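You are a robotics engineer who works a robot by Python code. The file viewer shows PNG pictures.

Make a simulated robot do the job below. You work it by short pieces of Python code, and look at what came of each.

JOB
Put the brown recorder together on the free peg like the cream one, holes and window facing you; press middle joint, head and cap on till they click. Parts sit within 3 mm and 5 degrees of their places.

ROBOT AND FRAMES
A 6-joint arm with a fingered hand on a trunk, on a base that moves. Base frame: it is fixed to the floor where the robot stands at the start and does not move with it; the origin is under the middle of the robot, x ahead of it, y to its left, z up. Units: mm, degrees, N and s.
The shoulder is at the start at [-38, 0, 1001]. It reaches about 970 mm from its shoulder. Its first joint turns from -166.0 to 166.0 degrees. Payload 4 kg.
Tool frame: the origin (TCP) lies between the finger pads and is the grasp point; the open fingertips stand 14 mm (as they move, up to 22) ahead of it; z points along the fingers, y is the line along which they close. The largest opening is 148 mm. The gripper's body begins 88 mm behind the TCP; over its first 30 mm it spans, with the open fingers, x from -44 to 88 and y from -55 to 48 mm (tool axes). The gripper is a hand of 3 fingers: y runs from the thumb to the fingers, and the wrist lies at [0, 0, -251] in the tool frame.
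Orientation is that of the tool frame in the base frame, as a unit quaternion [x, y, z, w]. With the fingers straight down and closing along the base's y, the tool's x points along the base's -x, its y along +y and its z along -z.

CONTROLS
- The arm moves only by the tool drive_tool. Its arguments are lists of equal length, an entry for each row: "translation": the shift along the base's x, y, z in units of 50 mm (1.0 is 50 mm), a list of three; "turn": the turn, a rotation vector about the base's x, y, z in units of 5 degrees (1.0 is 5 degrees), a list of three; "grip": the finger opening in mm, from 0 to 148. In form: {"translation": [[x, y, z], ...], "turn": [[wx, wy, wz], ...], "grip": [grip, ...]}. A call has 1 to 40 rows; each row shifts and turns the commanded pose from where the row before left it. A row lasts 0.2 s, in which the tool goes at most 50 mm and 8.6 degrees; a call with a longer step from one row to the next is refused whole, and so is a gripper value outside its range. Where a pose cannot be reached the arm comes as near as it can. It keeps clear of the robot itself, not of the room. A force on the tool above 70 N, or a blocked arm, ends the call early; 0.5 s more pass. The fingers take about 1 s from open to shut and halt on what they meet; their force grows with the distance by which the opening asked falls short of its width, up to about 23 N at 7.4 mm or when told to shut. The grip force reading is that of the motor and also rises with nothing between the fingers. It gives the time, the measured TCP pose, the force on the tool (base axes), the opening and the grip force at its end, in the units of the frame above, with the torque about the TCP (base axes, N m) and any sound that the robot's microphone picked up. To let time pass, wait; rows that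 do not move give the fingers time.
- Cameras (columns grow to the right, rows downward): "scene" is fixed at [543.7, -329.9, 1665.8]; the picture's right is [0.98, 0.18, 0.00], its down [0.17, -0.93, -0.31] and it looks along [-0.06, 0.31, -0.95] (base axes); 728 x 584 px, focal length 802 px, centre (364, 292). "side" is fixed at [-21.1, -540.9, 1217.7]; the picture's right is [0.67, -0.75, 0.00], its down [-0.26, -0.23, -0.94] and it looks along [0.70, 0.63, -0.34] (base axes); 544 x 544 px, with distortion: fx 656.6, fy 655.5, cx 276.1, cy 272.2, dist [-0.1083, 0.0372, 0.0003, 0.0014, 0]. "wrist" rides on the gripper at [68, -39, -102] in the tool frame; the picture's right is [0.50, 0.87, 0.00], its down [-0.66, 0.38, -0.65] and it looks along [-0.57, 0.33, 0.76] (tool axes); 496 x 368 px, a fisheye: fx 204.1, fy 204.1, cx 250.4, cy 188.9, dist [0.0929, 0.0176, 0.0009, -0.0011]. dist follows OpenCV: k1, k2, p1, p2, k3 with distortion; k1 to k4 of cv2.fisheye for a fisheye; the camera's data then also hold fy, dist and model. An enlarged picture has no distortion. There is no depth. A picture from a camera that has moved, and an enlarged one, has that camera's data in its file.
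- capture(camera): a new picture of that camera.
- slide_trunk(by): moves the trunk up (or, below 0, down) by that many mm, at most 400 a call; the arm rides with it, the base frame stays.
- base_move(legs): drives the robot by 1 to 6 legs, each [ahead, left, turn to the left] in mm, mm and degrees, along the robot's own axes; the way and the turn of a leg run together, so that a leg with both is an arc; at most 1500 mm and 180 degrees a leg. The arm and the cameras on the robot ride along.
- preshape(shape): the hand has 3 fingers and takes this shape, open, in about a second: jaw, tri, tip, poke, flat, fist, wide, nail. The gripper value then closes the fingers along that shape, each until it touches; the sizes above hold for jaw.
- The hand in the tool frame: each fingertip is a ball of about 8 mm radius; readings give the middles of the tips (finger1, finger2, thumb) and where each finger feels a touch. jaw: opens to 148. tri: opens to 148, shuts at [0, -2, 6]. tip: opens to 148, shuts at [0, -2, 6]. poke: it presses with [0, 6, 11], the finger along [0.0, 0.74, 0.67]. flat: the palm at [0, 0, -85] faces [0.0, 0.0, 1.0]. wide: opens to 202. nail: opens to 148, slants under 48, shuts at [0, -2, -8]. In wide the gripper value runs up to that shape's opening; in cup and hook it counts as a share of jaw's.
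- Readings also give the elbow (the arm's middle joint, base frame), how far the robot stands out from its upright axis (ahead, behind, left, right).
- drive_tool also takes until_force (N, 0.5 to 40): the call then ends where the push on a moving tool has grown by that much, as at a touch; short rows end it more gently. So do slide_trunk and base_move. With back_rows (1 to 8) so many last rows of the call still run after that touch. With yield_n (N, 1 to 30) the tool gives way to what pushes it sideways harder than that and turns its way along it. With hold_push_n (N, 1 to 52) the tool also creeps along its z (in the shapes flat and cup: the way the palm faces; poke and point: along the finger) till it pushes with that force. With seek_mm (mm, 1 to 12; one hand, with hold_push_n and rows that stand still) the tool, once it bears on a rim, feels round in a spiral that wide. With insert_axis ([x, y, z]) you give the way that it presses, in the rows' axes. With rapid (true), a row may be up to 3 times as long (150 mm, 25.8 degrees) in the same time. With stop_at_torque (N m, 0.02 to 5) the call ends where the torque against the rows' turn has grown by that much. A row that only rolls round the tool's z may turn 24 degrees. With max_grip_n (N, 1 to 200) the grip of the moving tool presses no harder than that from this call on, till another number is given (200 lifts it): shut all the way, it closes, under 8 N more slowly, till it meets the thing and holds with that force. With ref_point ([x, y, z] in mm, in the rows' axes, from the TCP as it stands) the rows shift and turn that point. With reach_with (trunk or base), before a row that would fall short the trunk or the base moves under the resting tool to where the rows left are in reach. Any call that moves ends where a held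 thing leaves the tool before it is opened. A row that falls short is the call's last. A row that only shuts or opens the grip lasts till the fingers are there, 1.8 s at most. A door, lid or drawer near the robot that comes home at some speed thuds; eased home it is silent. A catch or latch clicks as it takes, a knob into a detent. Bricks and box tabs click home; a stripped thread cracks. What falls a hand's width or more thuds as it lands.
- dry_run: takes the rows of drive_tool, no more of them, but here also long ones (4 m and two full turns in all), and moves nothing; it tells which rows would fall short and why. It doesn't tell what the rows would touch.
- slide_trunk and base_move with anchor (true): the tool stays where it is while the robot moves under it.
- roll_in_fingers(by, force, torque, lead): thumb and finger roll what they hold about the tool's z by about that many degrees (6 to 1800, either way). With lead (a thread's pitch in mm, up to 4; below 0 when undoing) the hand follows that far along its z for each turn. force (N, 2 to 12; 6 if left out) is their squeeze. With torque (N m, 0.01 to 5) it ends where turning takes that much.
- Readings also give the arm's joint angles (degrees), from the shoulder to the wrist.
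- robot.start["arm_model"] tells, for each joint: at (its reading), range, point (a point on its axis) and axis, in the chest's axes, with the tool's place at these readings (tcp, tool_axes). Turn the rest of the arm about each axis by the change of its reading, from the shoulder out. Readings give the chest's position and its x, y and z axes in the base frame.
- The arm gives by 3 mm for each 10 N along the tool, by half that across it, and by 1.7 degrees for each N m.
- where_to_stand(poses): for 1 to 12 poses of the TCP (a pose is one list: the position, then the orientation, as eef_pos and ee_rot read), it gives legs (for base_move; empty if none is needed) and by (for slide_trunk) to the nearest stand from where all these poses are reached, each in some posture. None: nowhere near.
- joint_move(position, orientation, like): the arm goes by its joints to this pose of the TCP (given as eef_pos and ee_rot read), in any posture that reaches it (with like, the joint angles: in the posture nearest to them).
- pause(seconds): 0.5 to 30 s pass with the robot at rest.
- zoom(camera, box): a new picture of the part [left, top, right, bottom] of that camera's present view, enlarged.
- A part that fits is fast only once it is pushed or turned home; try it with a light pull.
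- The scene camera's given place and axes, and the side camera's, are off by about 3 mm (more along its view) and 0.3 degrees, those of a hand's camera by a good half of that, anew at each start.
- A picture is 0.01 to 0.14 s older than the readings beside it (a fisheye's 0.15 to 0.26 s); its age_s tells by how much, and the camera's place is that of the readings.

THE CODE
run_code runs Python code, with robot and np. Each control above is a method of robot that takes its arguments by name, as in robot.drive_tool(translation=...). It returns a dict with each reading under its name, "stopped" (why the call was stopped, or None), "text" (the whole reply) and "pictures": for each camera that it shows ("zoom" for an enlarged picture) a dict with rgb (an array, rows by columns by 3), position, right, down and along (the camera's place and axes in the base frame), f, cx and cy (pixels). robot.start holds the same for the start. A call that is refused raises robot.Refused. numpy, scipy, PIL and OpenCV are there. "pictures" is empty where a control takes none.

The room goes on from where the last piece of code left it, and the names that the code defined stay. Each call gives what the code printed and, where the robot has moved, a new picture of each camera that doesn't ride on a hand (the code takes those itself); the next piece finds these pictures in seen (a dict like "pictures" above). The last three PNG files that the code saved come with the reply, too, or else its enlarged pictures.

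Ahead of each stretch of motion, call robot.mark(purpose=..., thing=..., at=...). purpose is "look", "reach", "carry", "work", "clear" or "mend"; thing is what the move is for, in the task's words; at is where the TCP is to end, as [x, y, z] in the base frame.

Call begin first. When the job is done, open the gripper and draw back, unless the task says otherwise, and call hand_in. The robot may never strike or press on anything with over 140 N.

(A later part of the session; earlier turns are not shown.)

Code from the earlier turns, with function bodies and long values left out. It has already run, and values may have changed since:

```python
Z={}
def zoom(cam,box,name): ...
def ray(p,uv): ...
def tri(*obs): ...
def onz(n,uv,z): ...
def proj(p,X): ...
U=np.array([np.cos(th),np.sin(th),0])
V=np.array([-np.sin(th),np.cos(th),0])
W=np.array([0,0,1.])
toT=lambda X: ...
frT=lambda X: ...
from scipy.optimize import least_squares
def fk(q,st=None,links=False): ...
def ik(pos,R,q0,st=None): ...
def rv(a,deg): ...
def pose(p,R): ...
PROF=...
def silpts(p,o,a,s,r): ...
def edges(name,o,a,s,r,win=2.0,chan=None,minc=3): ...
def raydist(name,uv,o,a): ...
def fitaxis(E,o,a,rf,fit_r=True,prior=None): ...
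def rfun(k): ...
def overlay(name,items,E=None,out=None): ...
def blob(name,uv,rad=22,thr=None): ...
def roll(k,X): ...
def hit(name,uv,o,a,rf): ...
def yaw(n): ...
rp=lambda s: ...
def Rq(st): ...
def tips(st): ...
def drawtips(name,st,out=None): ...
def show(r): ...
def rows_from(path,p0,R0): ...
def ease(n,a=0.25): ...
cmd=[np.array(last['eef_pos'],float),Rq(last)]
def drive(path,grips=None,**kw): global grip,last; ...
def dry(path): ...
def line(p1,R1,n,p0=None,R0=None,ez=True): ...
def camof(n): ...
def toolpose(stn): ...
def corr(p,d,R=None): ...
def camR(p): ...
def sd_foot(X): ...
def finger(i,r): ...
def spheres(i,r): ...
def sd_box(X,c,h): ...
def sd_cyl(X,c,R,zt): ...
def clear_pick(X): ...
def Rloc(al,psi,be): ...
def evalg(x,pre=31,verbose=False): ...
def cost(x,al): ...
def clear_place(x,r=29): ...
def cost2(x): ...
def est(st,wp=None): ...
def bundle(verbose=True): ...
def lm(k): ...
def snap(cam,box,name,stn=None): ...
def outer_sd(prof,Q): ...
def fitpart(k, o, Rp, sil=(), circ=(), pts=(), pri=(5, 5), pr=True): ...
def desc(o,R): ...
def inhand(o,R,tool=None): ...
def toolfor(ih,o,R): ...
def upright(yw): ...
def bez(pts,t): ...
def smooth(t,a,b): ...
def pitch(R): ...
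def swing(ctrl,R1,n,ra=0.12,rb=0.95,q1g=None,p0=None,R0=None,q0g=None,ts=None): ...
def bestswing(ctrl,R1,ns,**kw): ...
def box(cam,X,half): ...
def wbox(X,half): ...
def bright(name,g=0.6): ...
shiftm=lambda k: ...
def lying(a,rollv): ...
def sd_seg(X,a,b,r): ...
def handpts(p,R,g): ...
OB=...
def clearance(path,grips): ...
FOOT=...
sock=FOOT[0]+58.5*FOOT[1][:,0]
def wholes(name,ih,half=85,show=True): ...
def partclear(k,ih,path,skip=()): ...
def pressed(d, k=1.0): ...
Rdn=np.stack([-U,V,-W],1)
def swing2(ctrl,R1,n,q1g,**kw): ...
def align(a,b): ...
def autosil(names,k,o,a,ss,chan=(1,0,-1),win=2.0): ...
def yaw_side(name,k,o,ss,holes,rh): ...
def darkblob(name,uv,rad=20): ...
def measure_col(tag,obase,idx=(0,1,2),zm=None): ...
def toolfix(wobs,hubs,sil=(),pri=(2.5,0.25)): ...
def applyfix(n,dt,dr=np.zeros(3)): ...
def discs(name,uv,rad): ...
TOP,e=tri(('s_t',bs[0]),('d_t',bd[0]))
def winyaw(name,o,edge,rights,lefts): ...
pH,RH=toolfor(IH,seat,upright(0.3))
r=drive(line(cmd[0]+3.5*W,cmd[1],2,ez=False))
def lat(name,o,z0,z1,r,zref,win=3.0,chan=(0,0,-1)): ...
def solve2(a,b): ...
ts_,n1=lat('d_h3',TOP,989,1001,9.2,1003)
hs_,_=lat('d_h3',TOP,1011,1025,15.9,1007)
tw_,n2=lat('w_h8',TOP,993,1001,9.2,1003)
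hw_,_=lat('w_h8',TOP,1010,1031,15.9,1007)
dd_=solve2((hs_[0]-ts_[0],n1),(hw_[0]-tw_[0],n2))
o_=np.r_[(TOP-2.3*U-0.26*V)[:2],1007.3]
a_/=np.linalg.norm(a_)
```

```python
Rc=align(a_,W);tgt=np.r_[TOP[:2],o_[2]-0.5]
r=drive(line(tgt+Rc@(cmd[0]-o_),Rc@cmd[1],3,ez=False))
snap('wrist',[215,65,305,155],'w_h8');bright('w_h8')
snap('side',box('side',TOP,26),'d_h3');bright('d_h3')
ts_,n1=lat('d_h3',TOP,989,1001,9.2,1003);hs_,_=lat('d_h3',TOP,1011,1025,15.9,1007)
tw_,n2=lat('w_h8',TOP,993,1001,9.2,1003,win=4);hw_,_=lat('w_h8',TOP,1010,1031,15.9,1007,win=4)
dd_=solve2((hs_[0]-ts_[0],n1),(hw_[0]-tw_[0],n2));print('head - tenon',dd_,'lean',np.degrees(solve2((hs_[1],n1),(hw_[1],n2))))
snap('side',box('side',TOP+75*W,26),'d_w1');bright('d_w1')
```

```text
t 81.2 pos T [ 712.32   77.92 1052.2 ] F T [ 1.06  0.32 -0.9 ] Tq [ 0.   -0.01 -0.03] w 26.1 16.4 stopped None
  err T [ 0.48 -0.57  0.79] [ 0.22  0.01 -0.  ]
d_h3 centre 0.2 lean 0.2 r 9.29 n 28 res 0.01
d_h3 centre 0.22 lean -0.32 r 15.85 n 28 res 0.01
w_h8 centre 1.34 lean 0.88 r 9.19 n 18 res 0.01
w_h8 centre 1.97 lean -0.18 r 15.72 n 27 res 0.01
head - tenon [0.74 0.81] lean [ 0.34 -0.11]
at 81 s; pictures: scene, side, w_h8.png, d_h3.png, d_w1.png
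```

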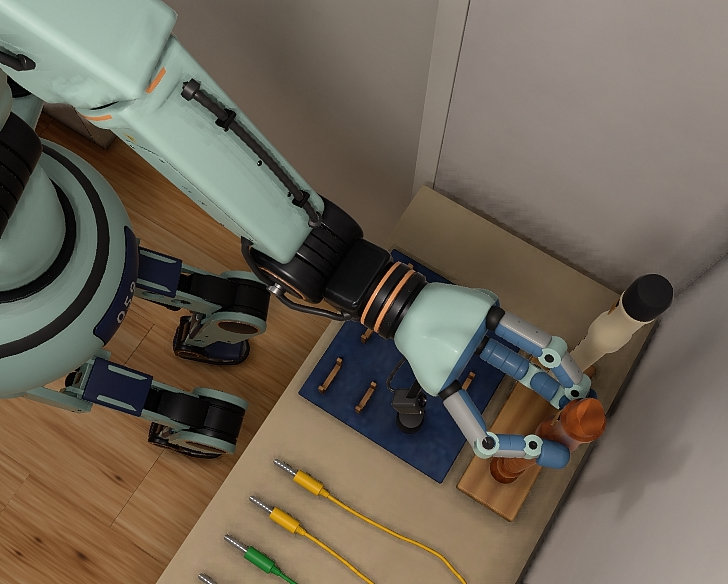

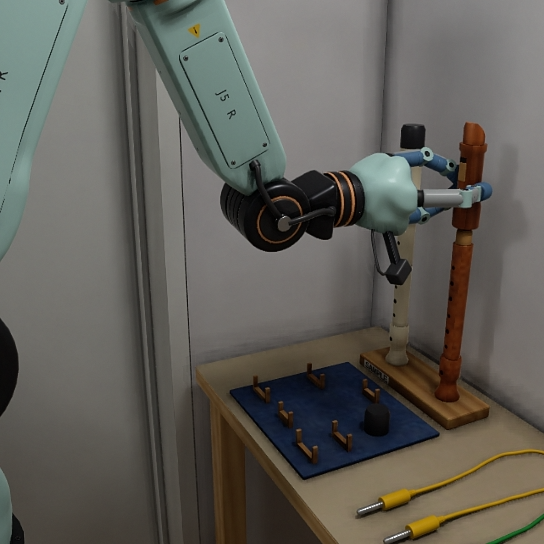

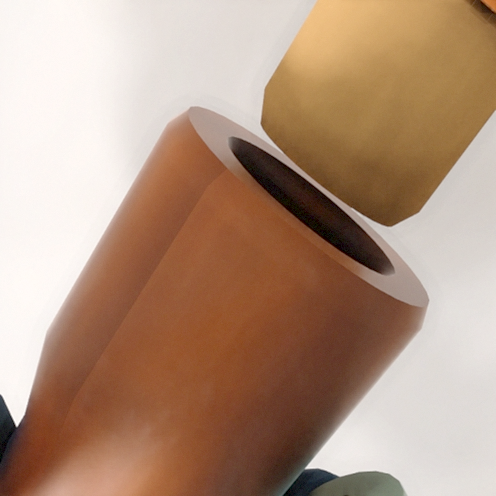

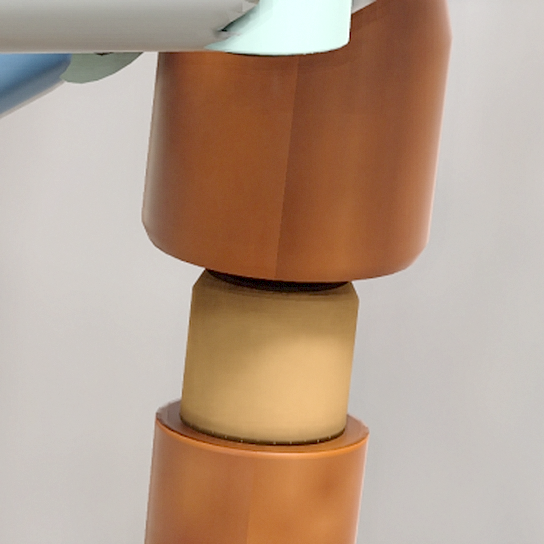

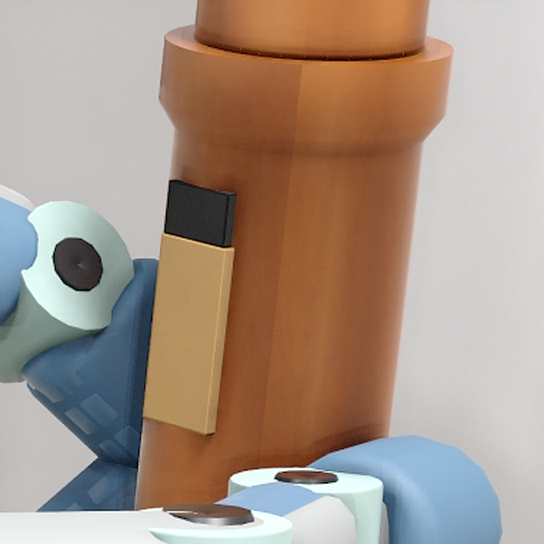

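```python
def relmeas():
    snap('wrist',[215,65,305,155],'w_h8');bright('w_h8')
    snap('side',box('side',TOP,26),'d_h3');bright('d_h3')
    ts_,n1=lat('d_h3',TOP,989,1000,9.2,997);hs_,_=lat('d_h3',TOP,1011,1025,15.9,1006)
    tw_,n2=lat('w_h8',TOP,993,1000.5,9.2,998,win=4);hw_,_=lat('w_h8',TOP,1009,1029,15.9,1006,win=4)
    dd_=solve2((hs_[0]-ts_[0],n1),(hw_[0]-tw_[0],n2));print('head - tenon',dd_);return dd_
winyaw('d_w1',TOP,[(234,247),(215,433)],[(411,250),(390,430)],[(172,160),(137,500)])
robot.mark(purpose='carry',thing='head',at=[float(x) for x in cmd[0]-20*W])
r=drive([(cmd[0]-0.65*U-0.7*V-1.5*W,cmd[1])],until_force=3)
dd_=relmeas()
if np.linalg.norm(dd_)<0.8 and r['stopped'] is None:
    p0_=cmd[0].copy()-frT([dd_[0],dd_[1],0])*0.6
    path=[(p0_-d*W,cmd[1]) for d in(1.5,3.5,6,9,12,14.5,17,19)]
    r=drive(path,until_force=4);print(r['text'])
    snap('wrist',[215,65,305,155],'w_h8');bright('w_h8');snap('side',box('side',TOP+20*W,60),'d_h3');bright('d_h3')
```

```text
d_w1 dia 26.67 edge yaw 22.3 -> window yaw -0.2
t 81.8 pos T [ 710.12   76.7  1050.  ] F T [-0.84  0.2  -0.6 ] Tq [0.03 0.03 0.  ] w 26.1 16.5 stopped None
  err T [-1.08 -1.09  0.09] [0.03 0.14 0.15]
d_h3 centre 0.17 lean 0.26 r 9.29 n 28 res 0.01
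d_h3 centre 0.49 lean -0.18 r 15.89 n 28 res 0.01
w_h8 centre 1.54 lean 0.15 r 9.33 n 22 res 0.0
w_h8 centre 1.82 lean -0.15 r 15.99 n 28 res 0.01
head - tenon [-0.21  0.24]
t 83.5 pos T [ 711.41   77.23 1040.3 ] F T [ 1.13  0.14 -1.6 ] Tq [ 0.02  0.03 -0.01] w 26.1 16.4 stopped stopped in row 6: the force on the tool changed by as much as was asked; the commanded pose now lies on the row's line, as far along as the tool got
  err T [ 0.1  -0.41  9.39] [ 0.19  0.16 -0.17]
time: 83.5
eef_pos: [688.2, -196.1, 1040.3]
ee_rot: [0.121, 0.699, -0.159, 0.687]
wrist_force: [1.1, -0.3, -1.6]
torque: [0.03, 0.02, -0.01]
gripper_width: 26.1
gripper_force: 16.4
shape: jaw
fingertips: [[2.9, 2.9, 3.5], [-6.5, 3.0, 4.0], [0.2, -33.1, 6.1]]
touch: [-, -, [0.6, -29.1, 3.3]]
joint angles: [6.4, 8.5, 0.0, 135.5, 18.2, -65.7, -99.5]
elbow: [282.2, -74.4, 1340.1]
joints allow a turn about the tool's z of: [270.0, -70.0]
trunk travel left (down, up): [-150.0, 167.0]
robot x, y, heading: [155.0, -65.5, -0.0]
stands out: [552.0, 316.0, 361.0, 260.0]
chest position: [87.6, -62.0, 1006.5]
chest axes: [[0.9806, 0.0015, -0.1962], [-0.0015, 1.0, 0.0], [0.1962, 0.0003, 0.9806]]
stopped in row 6: the force on the tool changed by as much as was asked; the commanded pose now lies on the row's line, as far along as the tool got
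at 84 s; pictures: scene, side, w_h8.png, d_h3.png
```

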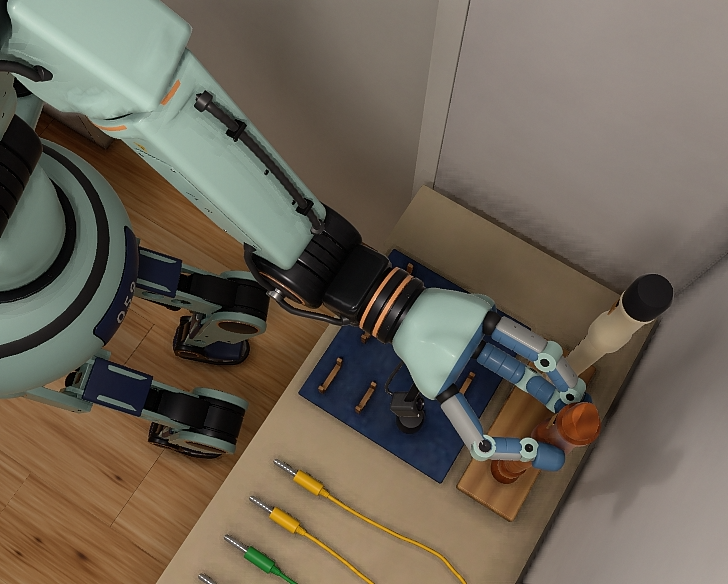

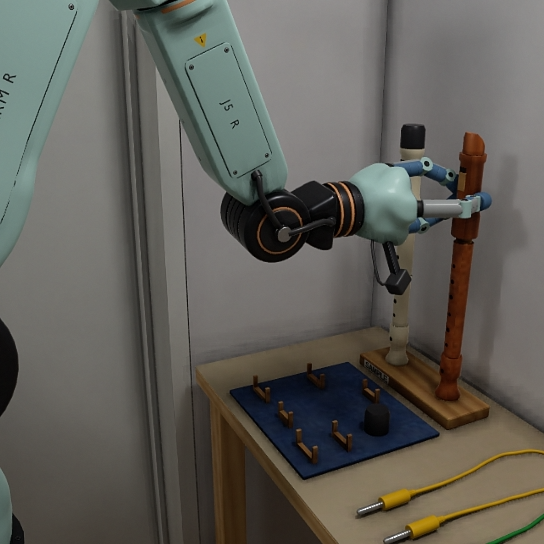

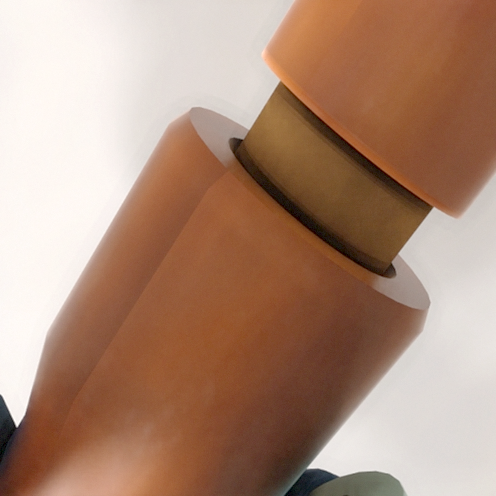

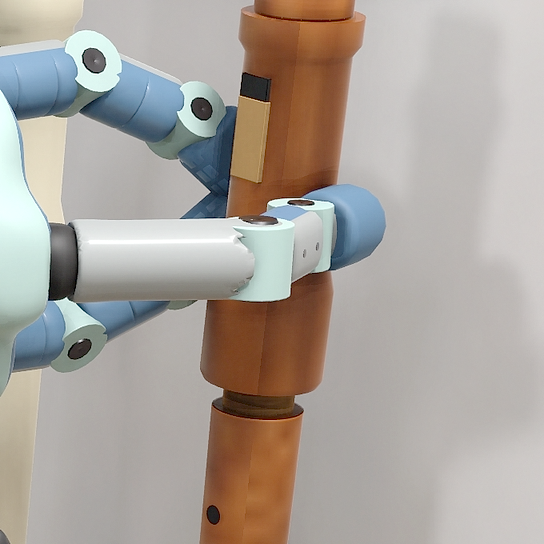

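```python
cmd[0][2]=1040.5
axp=np.r_[TOP[:2],cmd[0][2]];Rc=rv(W,-1.0)
base_p=axp+Rc@(cmd[0]-axp);base_R=Rc@cmd[1]
robot.mark(purpose='work',thing='head',at=[float(x) for x in base_p-9*W])
r=drive([(base_p-d*W,base_R) for d in(1.5,3.5,5.5,7.5,9,10.5)],until_force=10,max_grip_n=19);print(r['text'])
def look_joint():
    snap('wrist',[215,65,305,155],'w_h8');bright('w_h8');snap('side',box('side',TOP+20*W,70),'d_h3');bright('d_h3')
    m,_=lat('d_h3',TOP,945,980,11.6,987,win=4);h,_=lat('d_h3',TOP,1000,1015,15.9,987,win=4)
    m2,_=lat('w_h8',TOP,978,985,11.7,987,win=5);h2,_=lat('w_h8',TOP,999,1014,15.9,987,win=5)
look_joint()
```

```text
t 85.6 pos T [ 711.46   76.59 1035.  ] F T [-0.59 -0.13  1.7 ] Tq [-0.02 -0.02 -0.03] w 25.4 18.5 stopped stopped in row 6: the force on the tool changed by as much as was asked; the commanded pose now lies on the row's line, as far along as the tool got
  err T [-0.15 -1.07  5.  ] [-0.12 -0.42 -0.06]
time: 85.6
eef_pos: [688.0, -196.7, 1035.0]
ee_rot: [0.124, 0.695, -0.167, 0.689]
wrist_force: [-0.6, 0.1, 1.7]
torque: [-0.03, -0.01, -0.03]
gripper_width: 25.4
gripper_force: 18.5
shape: jaw
fingertips: [[2.9, 2.9, 3.5], [-6.5, 3.0, 4.0], [0.2, -33.1, 6.1]]
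touch: [-, -, [-0.7, -27.4, 4.3]]
joint angles: [5.7, 10.0, 0.0, 135.3, 19.8, -67.7, -100.1]
elbow: [285.1, -70.6, 1338.2]
joints allow a turn about the tool's z of: [270.0, -70.0]
trunk travel left (down, up): [-150.0, 167.0]
robot x, y, heading: [155.0, -65.5, -0.0]
stands out: [552.0, 316.0, 361.0, 260.0]
chest position: [87.3, -61.9, 1006.5]
chest axes: [[0.9806, 0.0015, -0.1959], [-0.0015, 1.0, 0.0], [0.1959, 0.0003, 0.9806]]
stopped in row 6: the force on the tool changed by as much as was asked; the commanded pose now lies on the row's line, as far along as the tool got
d_h3 centre -0.57 lean -0.34 r 11.54 n 28 res 0.03
d_h3 centre -0.1 lean -0.64 r 15.81 n 28 res 0.05
w_h8 centre 1.23 lean -0.19 r 11.8 n 10 res 0.01
w_h8 centre 1.31 lean -0.39 r 15.86 n 25 res 0.01
at 86 s; pictures: scene, side, w_h8.png, d_h3.png
```

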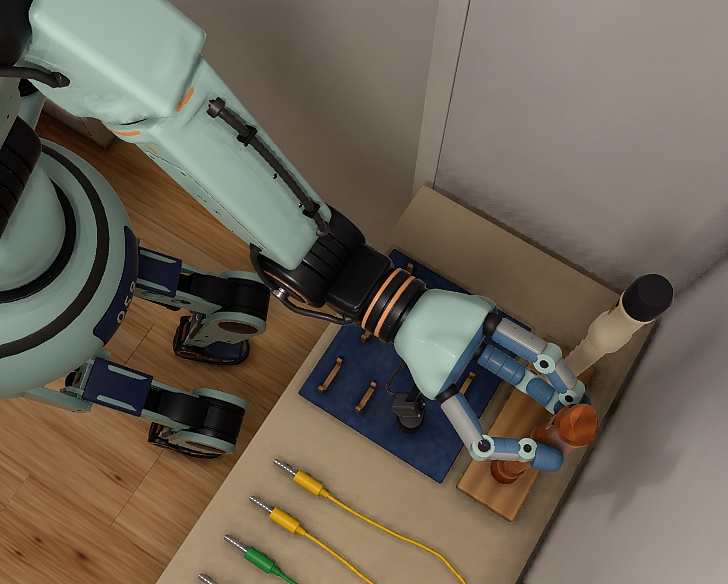

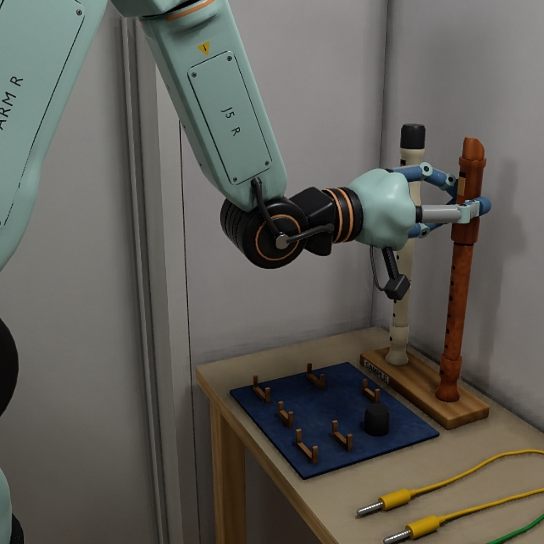

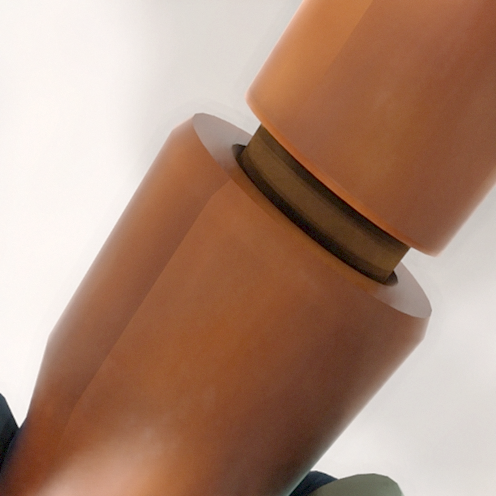

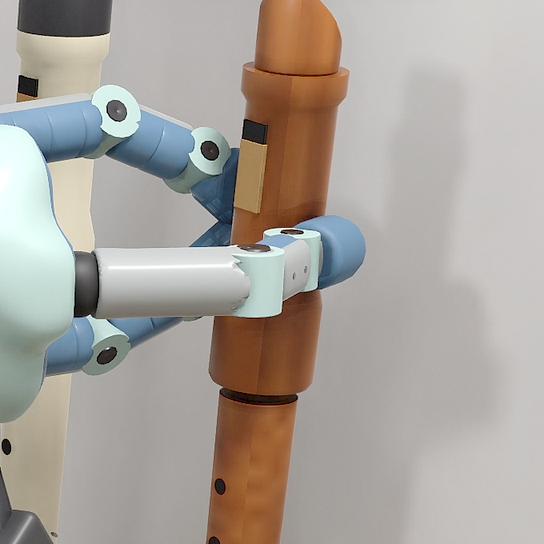

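```python
cmd[0][2]=1035.0;base_p=cmd[0].copy()
r=drive([(base_p-d*W-0.05*d*V,rv(V,0.03*d)@base_R) for d in np.linspace(0,14.5,9)[1:]],until_force=24);print(r['text'])
look_joint()
```

```text
t 87.6 pos T [ 711.22   75.31 1026.8 ] F T [ 0.97 -0.25 13.8 ] Tq [-0.25 -0.06  0.01] w 25.2 19.2 stopped None
  err T [-0.39 -1.63  6.3 ] [-0.31 -0.72  0.1 ]
time: 87.6
eef_pos: [687.3, -197.8, 1026.8]
ee_rot: [0.122, 0.696, -0.167, 0.688]
wrist_force: [0.8, -0.6, 13.8]
torque: [-0.25, 0.04, 0.01]
gripper_width: 25.2
gripper_force: 19.2
shape: jaw
fingertips: [[1.7, 3.6, 4.3], [-9.4, 2.7, 5.2], [0.2, -33.1, 6.1]]
touch: [-, -, [-0.1, -27.4, 5.0]]
joint angles: [5.7, 11.5, 0.0, 135.3, 19.5, -68.9, -99.8]
elbow: [298.0, -76.4, 1330.6]
joints allow a turn about the tool's z of: [270.0, -70.0]
trunk travel left (down, up): [-150.0, 167.0]
robot x, y, heading: [155.0, -65.5, -0.0]
stands out: [552.0, 316.0, 361.0, 260.0]
chest position: [87.2, -63.7, 1006.0]
chest axes: [[0.9807, 0.0014, -0.1953], [-0.0015, 1.0, -0.0002], [0.1953, 0.0005, 0.9807]]
heard: snap
d_h3 centre -0.16 lean 0.44 r 11.62 n 28 res 0.09
d_h3 centre -0.26 lean -0.51 r 15.62 n 26 res 0.11
w_h8 centre -0.71 lean 0.23 r 11.89 n 28 res 0.02
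w_h8 centre -0.69 lean -0.0 r 16.0 n 13 res 0.0
at 88 s; pictures: scene, side, w_h8.png, d_h3.png
```

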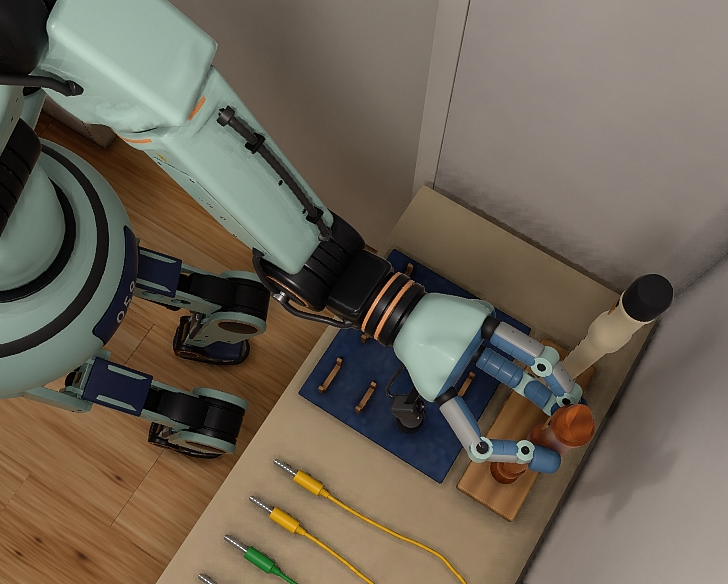

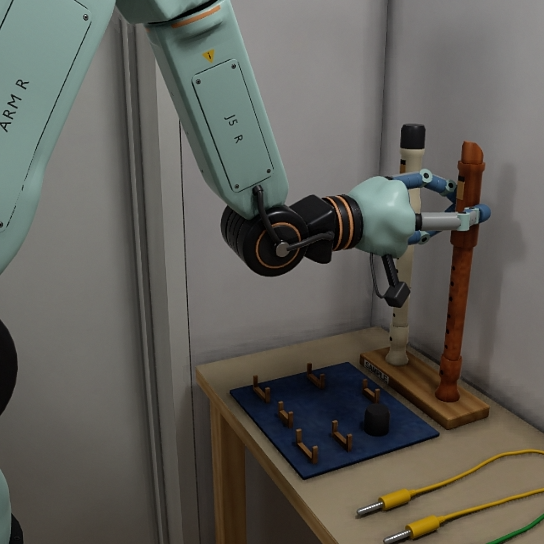

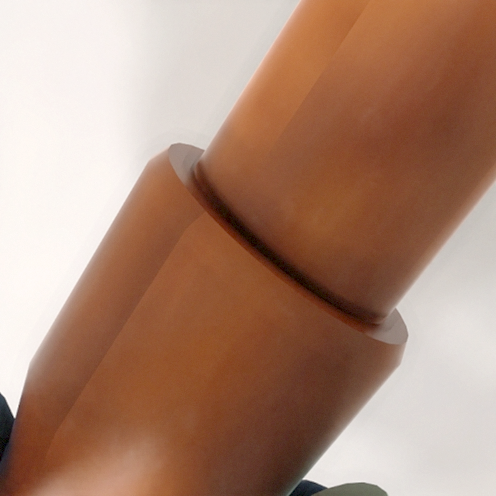

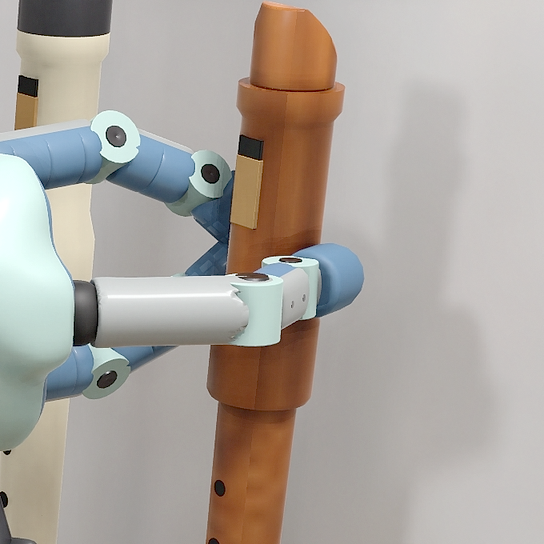

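```python
snap('side',box('side',np.r_[TOP[:2],986.5+72],26),'d_w1');bright('d_w1')
measure_col('d_y1',np.r_[sock[:2],777.9])
cp=lm('cap_top');print(toT(cp))
snap('side',box('side',cp-15*W,26),'d_cap');bright('d_cap')
```

```text
d_y1 lateral -0.41 lean deg 0.25 dr 0.05 yaw [-0.2, -0.1, -0.1] res 0.02
d_y1 lateral -0.6 lean deg 0.14 dr 0.01 yaw [2.1] res 0.02
  hole0 - foot hole height 35.99
[598.49  53.49 794.72]
at 88 s; pictures: d_w1.png, d_y1.png, d_cap.png
```

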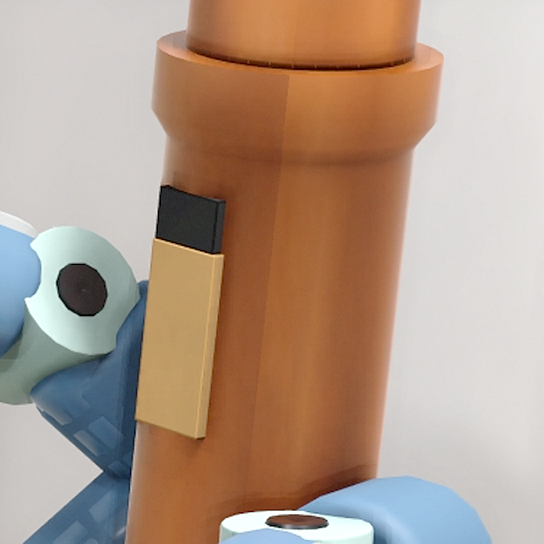

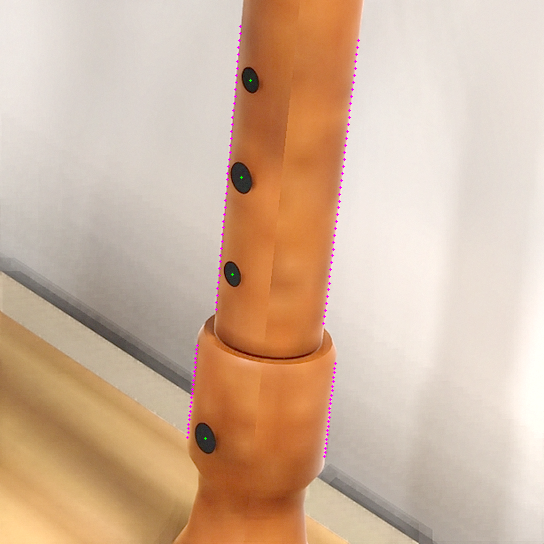

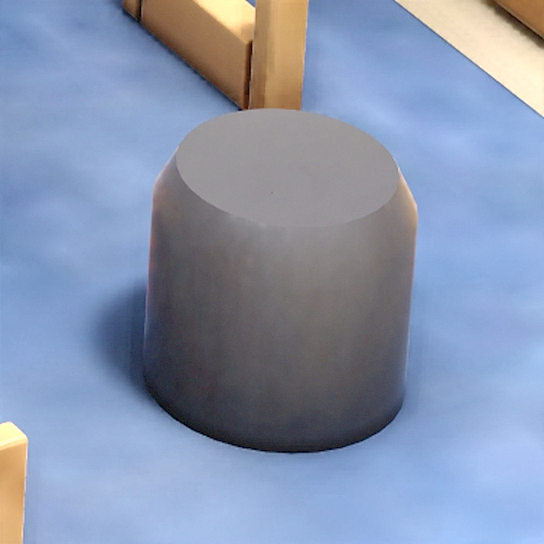

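```python
winyaw('d_w1',TOP,[(223,255),(205,437)],[(405,250),(381,430)],[(164,165),(129,510)])
print([round(float(raydist('d_cap',u,cp,W)),2) for u in[(152,220),(143,360),(417,235),(406,380),(176,160),(399,178)]])
c,d=ray(Z['d_cap'],(290,452));dv=np.r_[d[:2],0];dv/=np.linalg.norm(dv);t=((cp-15.4*dv-c)@dv)/(d@dv);print('cap bottom z',(c+t*d)[2],proj(Z['d_cap'],cp))
PROF['cap']=[(0,15.4),(25.5,15.4),(30,12.8)]
OB['built']=lambda X:np.minimum.reduce([sd_cyl(X,TOP[:2],13.5,836.4),sd_cyl(X,TOP[:2],11.8,986.7),sd_seg(X,np.r_[TOP[:2],995],np.r_[TOP[:2],1006],16),sd_seg(X,np.r_[TOP[:2],1006],np.r_[TOP[:2],1098],13.5),sd_seg(X,np.r_[TOP[:2],1078],np.r_[TOP[:2],1084],15.3)])
OB['posts']=lambda X:np.minimum.reduce([sd_box(toT(X),np.array([u+4.5,v+3.3,775.5]),np.array([3,3,12.7])) for u,v in[(539.4,26.8),(538.3,59.9),(626,97.3),(626,126)]])
prel=base_p-8.5*W-0.8*V
zt=base_R[:,2]
pb=prel-36*zt
pgc=np.r_[cp[:2],cp[2]-10.5+5.7]+1.0*V;phc=pgc+26*W
pathU=[(cmd[0]+(prel-cmd[0])*t,base_R) for t in(0.55,1)]
path0=[(prel,base_R)]+[(prel+(pb-prel)*t,base_R) for t in(0.2,0.55,1)]
best=None
for n in range(17,23):
    tt=np.arange(1,n+1)/n;v=np.minimum(1,(1-tt+0.5/n)/0.25+0.15);ts=np.cumsum(v)/v.sum()
    p_,q_=swing([pb-45*U-10*W,phc+110*W+0*U,phc],Rdn,n,q1g=[14,20,0,110,4,38,-85],p0=pb,R0=base_R,ra=-0.05,rb=0.92,ts=ts)
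    j=q_[:,5];m=np.abs(np.r_[j,(j[1:]+j[:-1])/2]).min();tr,tu=rows_from(p_,pb,base_R);mx=np.linalg.norm(tu,axis=1).max()*5
    if mx<8.5 and (best is None or m>best[0]+.3):best=(m,p_,q_)
path1=best[1];print(best[0],len(path1));print(best[2][::2])
clearance(path0+path1,[66]*8+[48]*40);dry(pathU+path0+path1)
clearance([(pgc,Rdn)],[48])
```

```text
d_w1 dia 26.81 edge yaw 20.5 -> window yaw -2.0
[15.1, 15.16, -15.83, -15.84, 12.72, -13.26]
cap bottom z 765.8790348218976 [[285.17 166.17]]
1.8806745118694819 19
[[  3.85   5.04   0.   142.61  20.83 -66.17 -99.13]
 [  6.27  -3.18   0.   142.64  18.5  -45.57 -97.17]
 [  9.29  -7.95   0.   139.74  16.05 -24.68 -95.1 ]
 [ 11.93  -8.64   0.   134.95  13.6   -6.07 -93.04]
 [ 13.78  -5.9    0.   128.98  11.15  10.13 -90.97]
 [ 14.77  -0.48   0.   122.14   8.7   24.42 -88.9 ]
 [ 14.99   7.07   0.   114.39   6.25  37.47 -86.84]
 [ 14.7   14.4    0.   108.81   4.5   44.97 -85.36]
 [ 14.48  17.54   0.   109.44   4.31  42.19 -85.2 ]
 [ 14.36  18.94   0.   109.91   4.31  40.32 -85.2 ]]
{'cap': (12.7, 22), 'cream': (41.2, 0), 'built': (2.4, 1), 'mat': (37.1, 22), 'wall': (72.4, 0), 'posts': (24.0, 22)}
max step 17.84927129618135 6.685541476314324
every row is in reach
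fingertips at the last pose, as now bent (base frame): [[575.0, -171.0, 811.0], [584.0, -176.0, 810.0], [562.0, -205.0, 809.0]]
{'cap': (6.5, 0), 'cream': (84.7, 0), 'built': (39.4, 0), 'mat': (11.1, 0), 'wall': (139.5, 0), 'posts': (10.3, 0)}
at 88 s; pictures: scene, side
```

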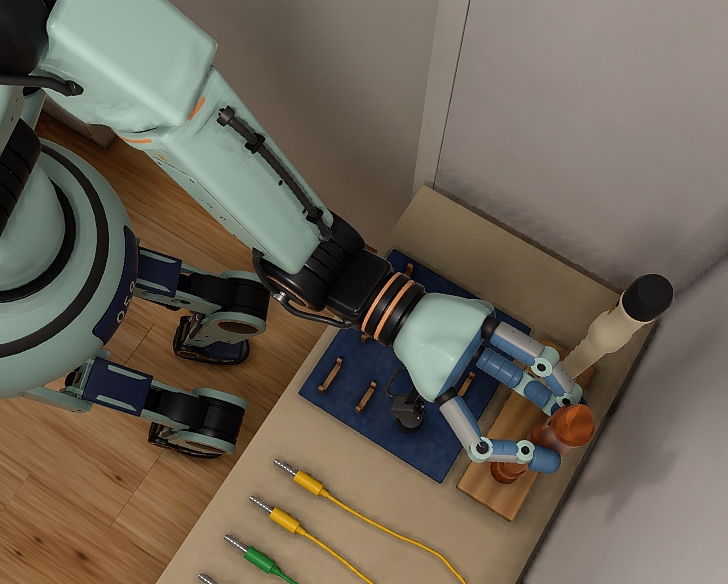

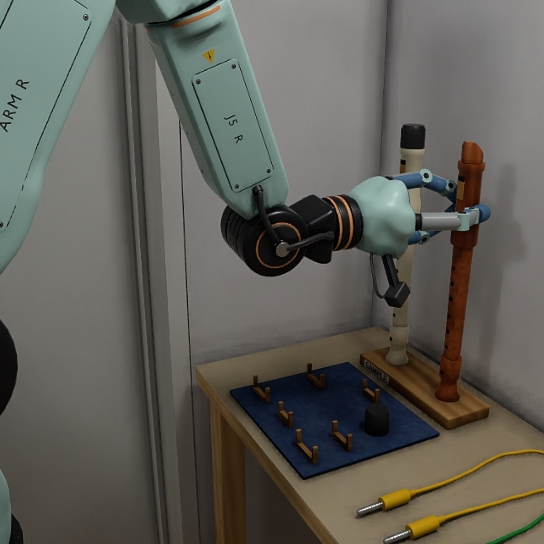

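```python
robot.mark(purpose='clear',thing='head',at=[float(x) for x in pb])
r=drive(pathU+path0,[0,0]+[74]*4,max_grip_n=10)
if r['stopped'] is None:
    robot.mark(purpose='reach',thing='cap',at=[float(x) for x in pgc])
    r=drive(path1,[74]*3+[48]*(len(path1)-3));print(r['fingertips'],r['joint angles'])
measure_col('d_y1',np.r_[sock[:2],777.9])
snap('wrist',[160,85,340,215],'w_c1');bright('w_c1')
snap('side',box('side',cp+25*W,55),'d_c1');bright('d_c1')
print('tool est - cmd',toT(Z['w_c1']['tool'][0]-cmd[0]),proj(Z['w_c1'],cp))
```

```text
t 90.4 pos T [ 673.6    78.92 1025.8 ] F T [ 0.08 -0.19 -0.6 ] Tq [ 0.01 -0.01  0.01] w 73.9 0.1 stopped None
  err T [-2.02  1.06 -0.81] [ 0.06 -0.05  0.01]
t 94.6 pos T [599.48  54.66 816.3 ] F T [ 0.58 -0.09 -0.8 ] Tq [ 0.01 -0.01  0.  ] w 48.8 0.0 stopped None
  err T [0.99 0.16 0.38] [ 0.11  0.02 -0.05]
[[26.6, 16.2, 6.2], [-28.1, 16.2, 5.4], [-0.3, -32.0, 6.4]] [14.5, 19.0, 0.0, 109.8, 4.5, 40.3, -85.4]
d_y1 lateral -0.39 lean deg 0.22 dr 0.05 yaw [0.1, 0.2, 0.1] res 0.03
d_y1 lateral -0.56 lean deg 0.07 dr 0.01 yaw [2.7] res 0.02
  hole0 - foot hole height 36.08
tool est - cmd [0.72 0.19 0.48] [[245.55 273.94]]
at 95 s; pictures: scene, side, d_y1.png, w_c1.png, d_c1.png
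```

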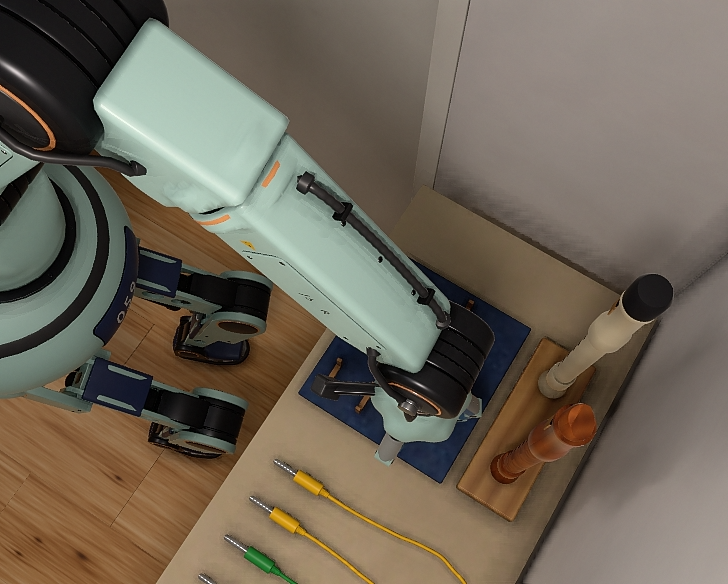

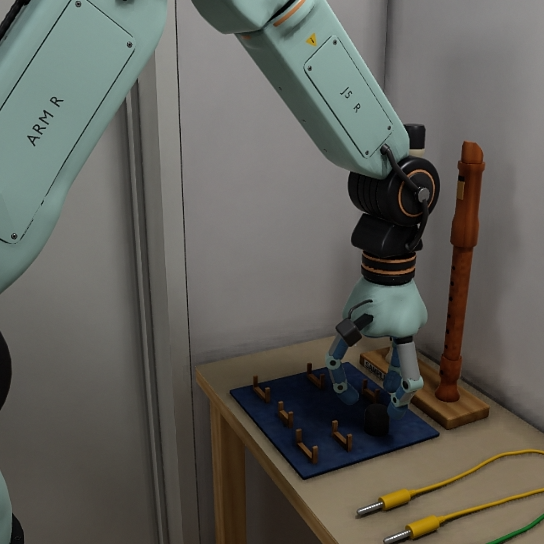

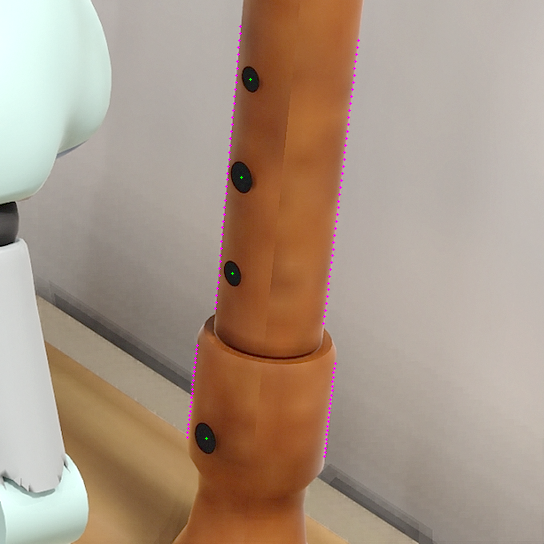

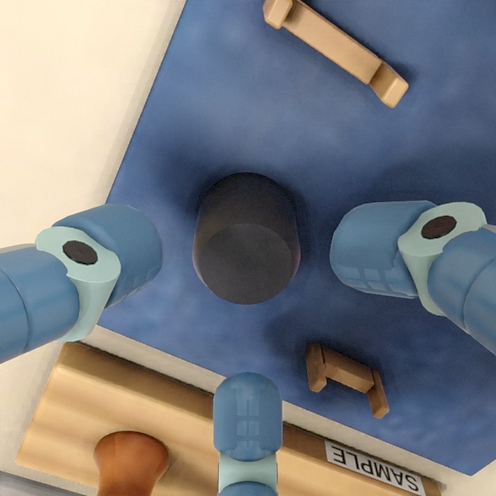

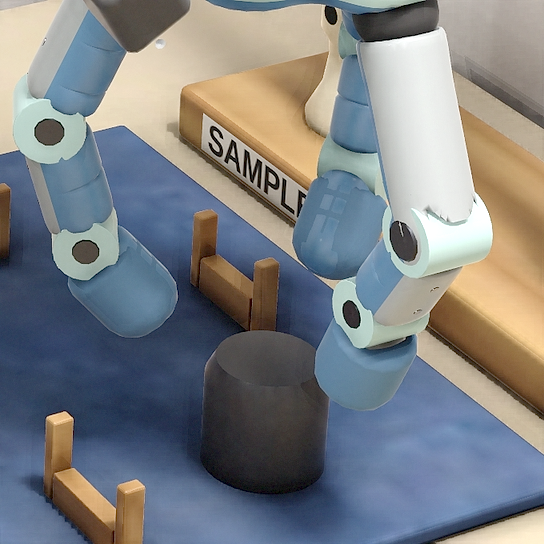

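```python
X,e=tri(('d_cap',(288,168)),('s_mid',(325,539)));print(toT(X),e)
snap('wrist',[215,110,285,180],'w_c2');bright('w_c2',0.45)
hubs=[(('w_c1',(80,252)),('d_c1',(351,314))),(('w_c1',(438,227)),('d_c1',(86,251)))]
cpX=X
tp_=toolfix([('w_c1',(246.5,264),cpX,0.5),('w_c1',(64,341),lm('stand_fr'),2.0)],hubs,[('w_c1',(193,250),cpX,W,15.5),('w_c1',(300,250),cpX,W,15.5)])
for a_,b_ in hubs: X,e=tri(a_,b_);xt=(X-tp_[0])@tp_[1];print('hub tool',xt,e)
print('cap top in tool',(cpX-tp_[0])@tp_[1],'true-cmd',toT(tp_[0]-cmd[0]))
```

```text
[597.93  52.86 795.11] [0.44, 0.44]
res [ 0.04  3.02 -1.78  5.54  0.7  -0.5  -0.67 -0.9 ]
fix [ 0.7  -0.22  0.61] [ 0.04 -0.1  -0.05] sd [0.57 0.24 0.77 0.25 0.28 0.25]
hub tool [  8.25 -41.49 -14.32] [0.1, 0.1]
hub tool [45.15 15.85 -9.99] [0.08, 0.08]
cap top in tool [ 2.03 -1.67 21.9 ] true-cmd [ 1.42 -0.02  1.1 ]
at 95 s; pictures: w_c2.png
```

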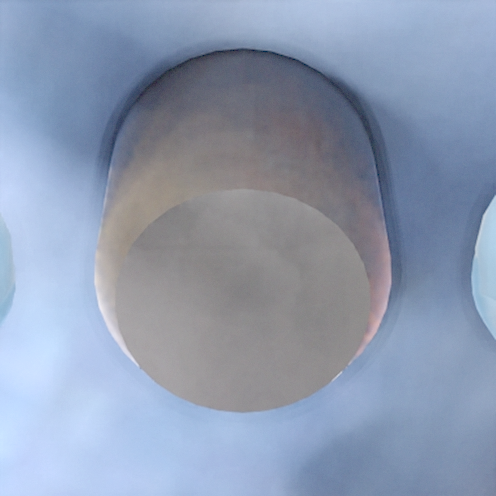

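```python
applyfix('w_c2',frT([0.7,-0.22,0.61]))
X,e=tri(('w_c2',(243,302)),('d_c1',(266,358)));ct=(X-tp_[0])@tp_[1];print(ct,e)
ct=(ct+(cpX-tp_[0])@tp_[1])/2
pgc=cmd[0]+cmd[1]@(ct-np.array([0,-0.8,5.7-10.5]));print(toT(pgc))
r=drive(line(pgc,cmd[1],4))
r=drive([(cmd[0],cmd[1])],[0],max_grip_n=7.5);print(r['fingertips'],r.get('touch'))
snap('wrist',[190,120,310,240],'w_c3');bright('w_c3',0.45)
snap('side',box('side',cp-5*W,40),'d_c3');bright('d_c3')
```

```text
[ 3.57 -2.89 20.85] [0.28, 0.28]
[595.69  53.01 789.75]
t 95.7 pos T [595.23  53.69 790.  ] F T [-0.24  0.33  1.3 ] Tq [-0.02 -0.03 -0.02] w 48.8 0.1 stopped None
  err T [-0.46  0.67  0.25] [ 0.11  0.02 -0.05]
t 97.2 pos T [595.46  53.67 790.3 ] F T [-0.89  0.07  0.2 ] Tq [-0.01  0.02  0.01] w 29.3 5.5 stopped None
  err T [-0.23  0.66  0.55] [ 0.11  0.02 -0.05]
[[16.9, 10.3, 5.5], [-20.4, 10.8, 5.6], [0.0, -20.6, 5.0]] [[10.4, 7.9, 5.4], [-14.9, 6.8, 4.6], [-0.1, -15.0, 5.4]]
at 97 s; pictures: scene, side, w_c3.png, d_c3.png
```

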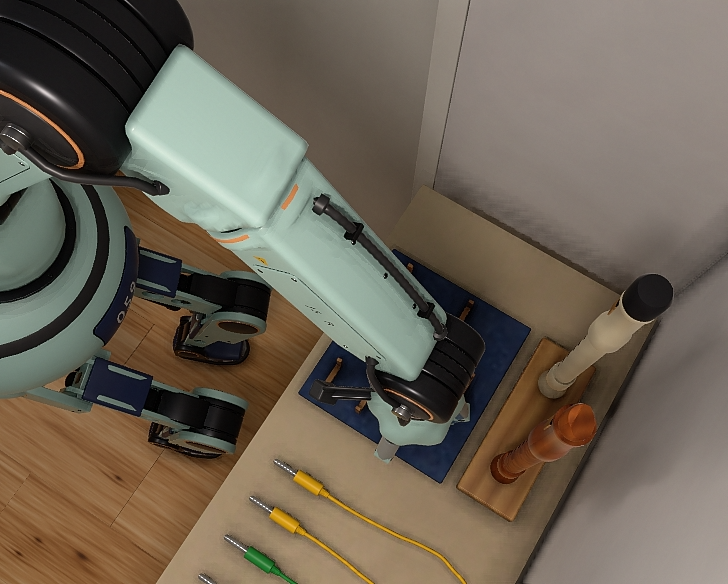

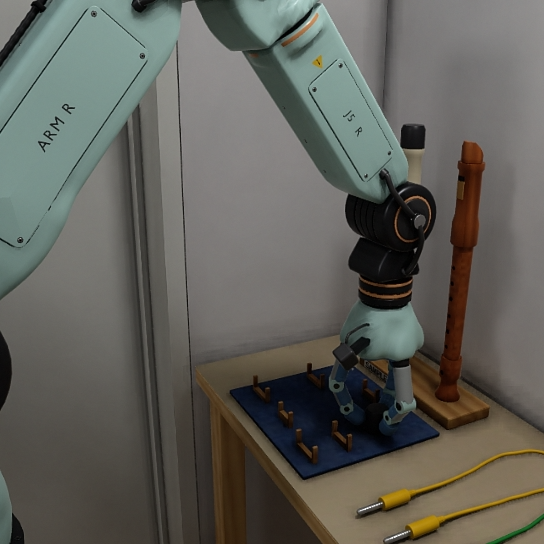

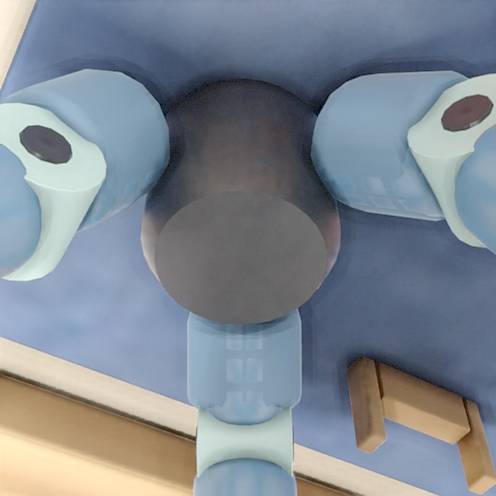

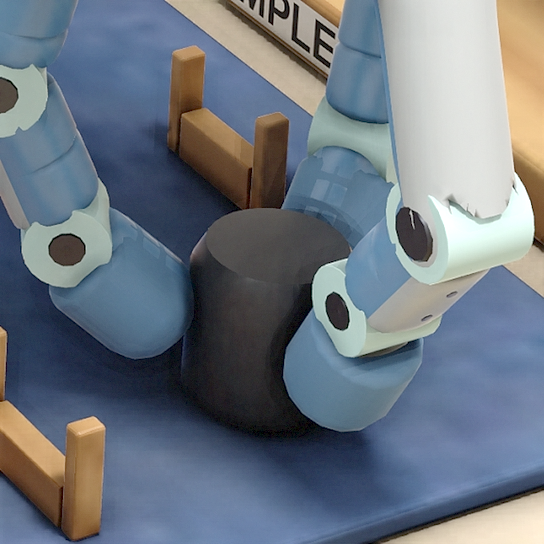

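```python
hb=np.r_[TOP[:2],986.5]
snap('scene',box('scene',hb+105*W,32),'s_b1');bright('s_b1',0.8)
snap('side',box('side',hb+100*W,30),'d_b1');bright('d_b1')
lat('d_b1',hb,1087,1097,12.3,1095);
snap('side',box('side',hb+45*W,60),'d_b2');lat('d_b2',hb,992,1011,15.9,1000);lat('d_b2',hb,1025,1041,13.3,1030);
```

```text
d_b1 centre 0.12 lean 0.52 r 12.28 n 28 res 0.02
d_b2 centre -0.15 lean 0.09 r 15.82 n 28 res 0.03
d_b2 centre -0.07 lean 0.26 r 13.38 n 28 res 0.04
at 97 s; pictures: s_b1.png, d_b1.png, d_b2.png
```

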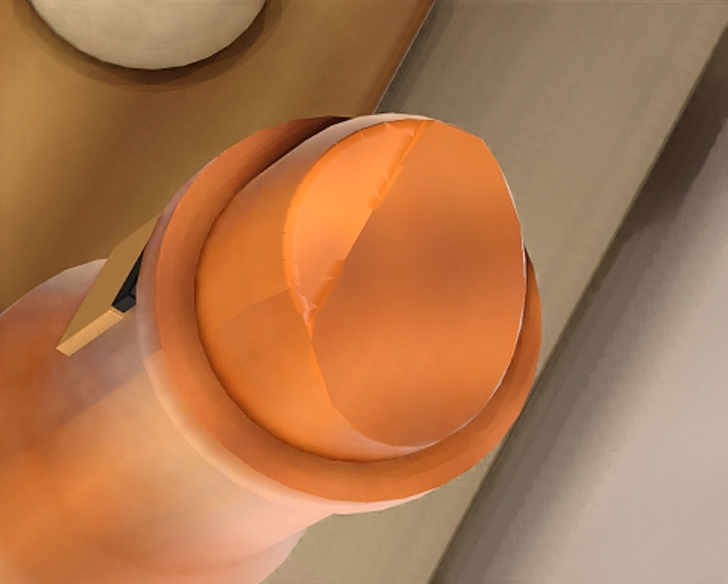

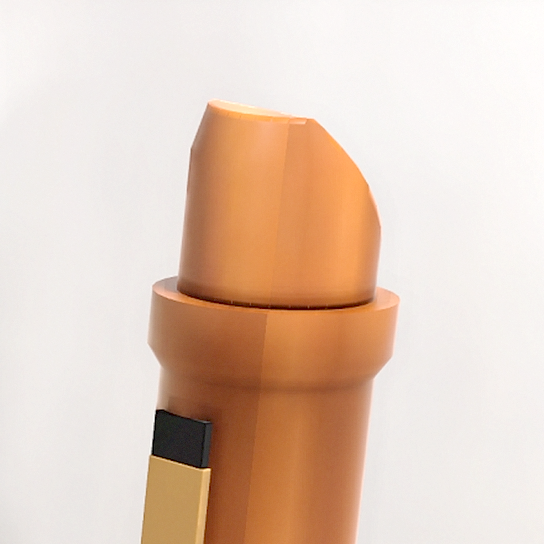

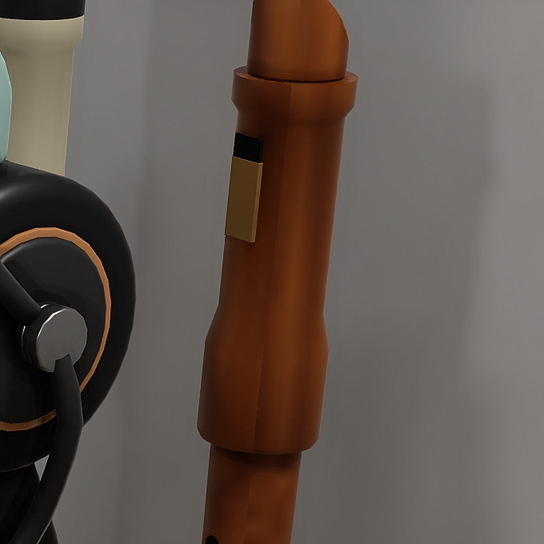

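```python
circ=[('s_b1',u,99,12.3) for u in[(196,290),(215,380),(280,444),(365,462),(230,200)]]+[('s_b1',u,99,14.7) for u in[(157,290),(180,400),(260,479),(350,502),(470,470),(541,330),(230,150)]]+[('d_b1',u,99,12.3) for u in[(180,293),(240,306),(310,310),(372,302)]]
HD=fitpart('head',hb,upright(0),autosil(['d_b2'],'head',hb,W,np.r_[5,12,20,42,50,66,75,84.],chan=(1,0,-1)),circ,(),pri=(2,0.5));desc(*HD)
SH=HD[0]+99*HD[1][:,0];print('shoulder',toT(SH),toT(HD[1][:,0])*57.3)
capin=np.array([-2.0,0.3,-4.8+29.5])
p1=SH+(23+9)*W-cmd[1]@capin;print(toT(p1))
c0=cmd[0].copy();n=20
path=[(bez([c0,c0+180*W,np.r_[c0[:2],1215],np.r_[(p1-40*U)[:2],1190],p1],t),cmd[1]) for t in ease(n,0.22)]
for p,R in path[8:]:print(toT(p),ik(p,R,[15,20,0,60,3,90,-85])[0][3].round())
clearance(path,[29]*n);dry(path)
X=np.array([p+R@capin for p,R in path]);print('cap bottom vs beak',[(round(float(np.linalg.norm((x-SH)[:2]))),round(float(x[2]-SH[2]-23))) for x in X[10:]])
```

```text
res [-0.03  0.04  0.02  0.06  0.08  0.33  0.39  0.21  0.09 -0.02  0.08  0.12
  0.06  0.05  0.07  0.09  0.42  0.17  0.11  0.24  0.03  0.27  0.72  0.77
  0.51  0.83  1.    0.59  0.17  0.09  0.06  0.01]
sd [0.35 0.17 0.24 0.23 0.44 0.49]
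o [712.92  60.64 985.87] axis [-0.  0.  1.] hole [-1.  0. -0.]
shoulder [ 712.66   60.65 1084.87] [-0.15  0.01 57.3 ]
[ 710.66   60.35 1141.57]
[ 614.21   54.68 1089.44] 82.0
[ 621.62   55.31 1116.27] 75.0
[ 630.3    56.01 1137.57] 69.0
[ 640.13   56.78 1153.21] 63.0
[ 650.91   57.57 1163.23] 58.0
[ 662.41   58.35 1167.87] 52.0
[ 674.32   59.07 1167.56] 48.0
[ 686.27   59.69 1162.92] 44.0
[ 696.65   60.1  1155.76] 42.0
[ 703.99   60.29 1149.  ] 40.0
[ 708.55   60.35 1144.07] 40.0
[ 710.66   60.35 1141.57] 39.0
{'cap': (-4.6, 0), 'cream': (78.7, 19), 'built': (19.8, 19), 'mat': (20.4, 0), 'wall': (27.3, 19), 'posts': (15.4, 0)}
max step 45.590706569048244 0.0
every row is in reach
fingertips at the last pose, as now bent (base frame): [[669.0, -196.0, 1136.0], [704.0, -209.0, 1136.0], [673.0, -231.0, 1136.0]]
cap bottom vs beak [(80, 5), (71, 21), (60, 31), (48, 35), (36, 35), (24, 30), (14, 23), (7, 16), (2, 11), (0, 9)]
at 97 s; pictures: scene, side
```

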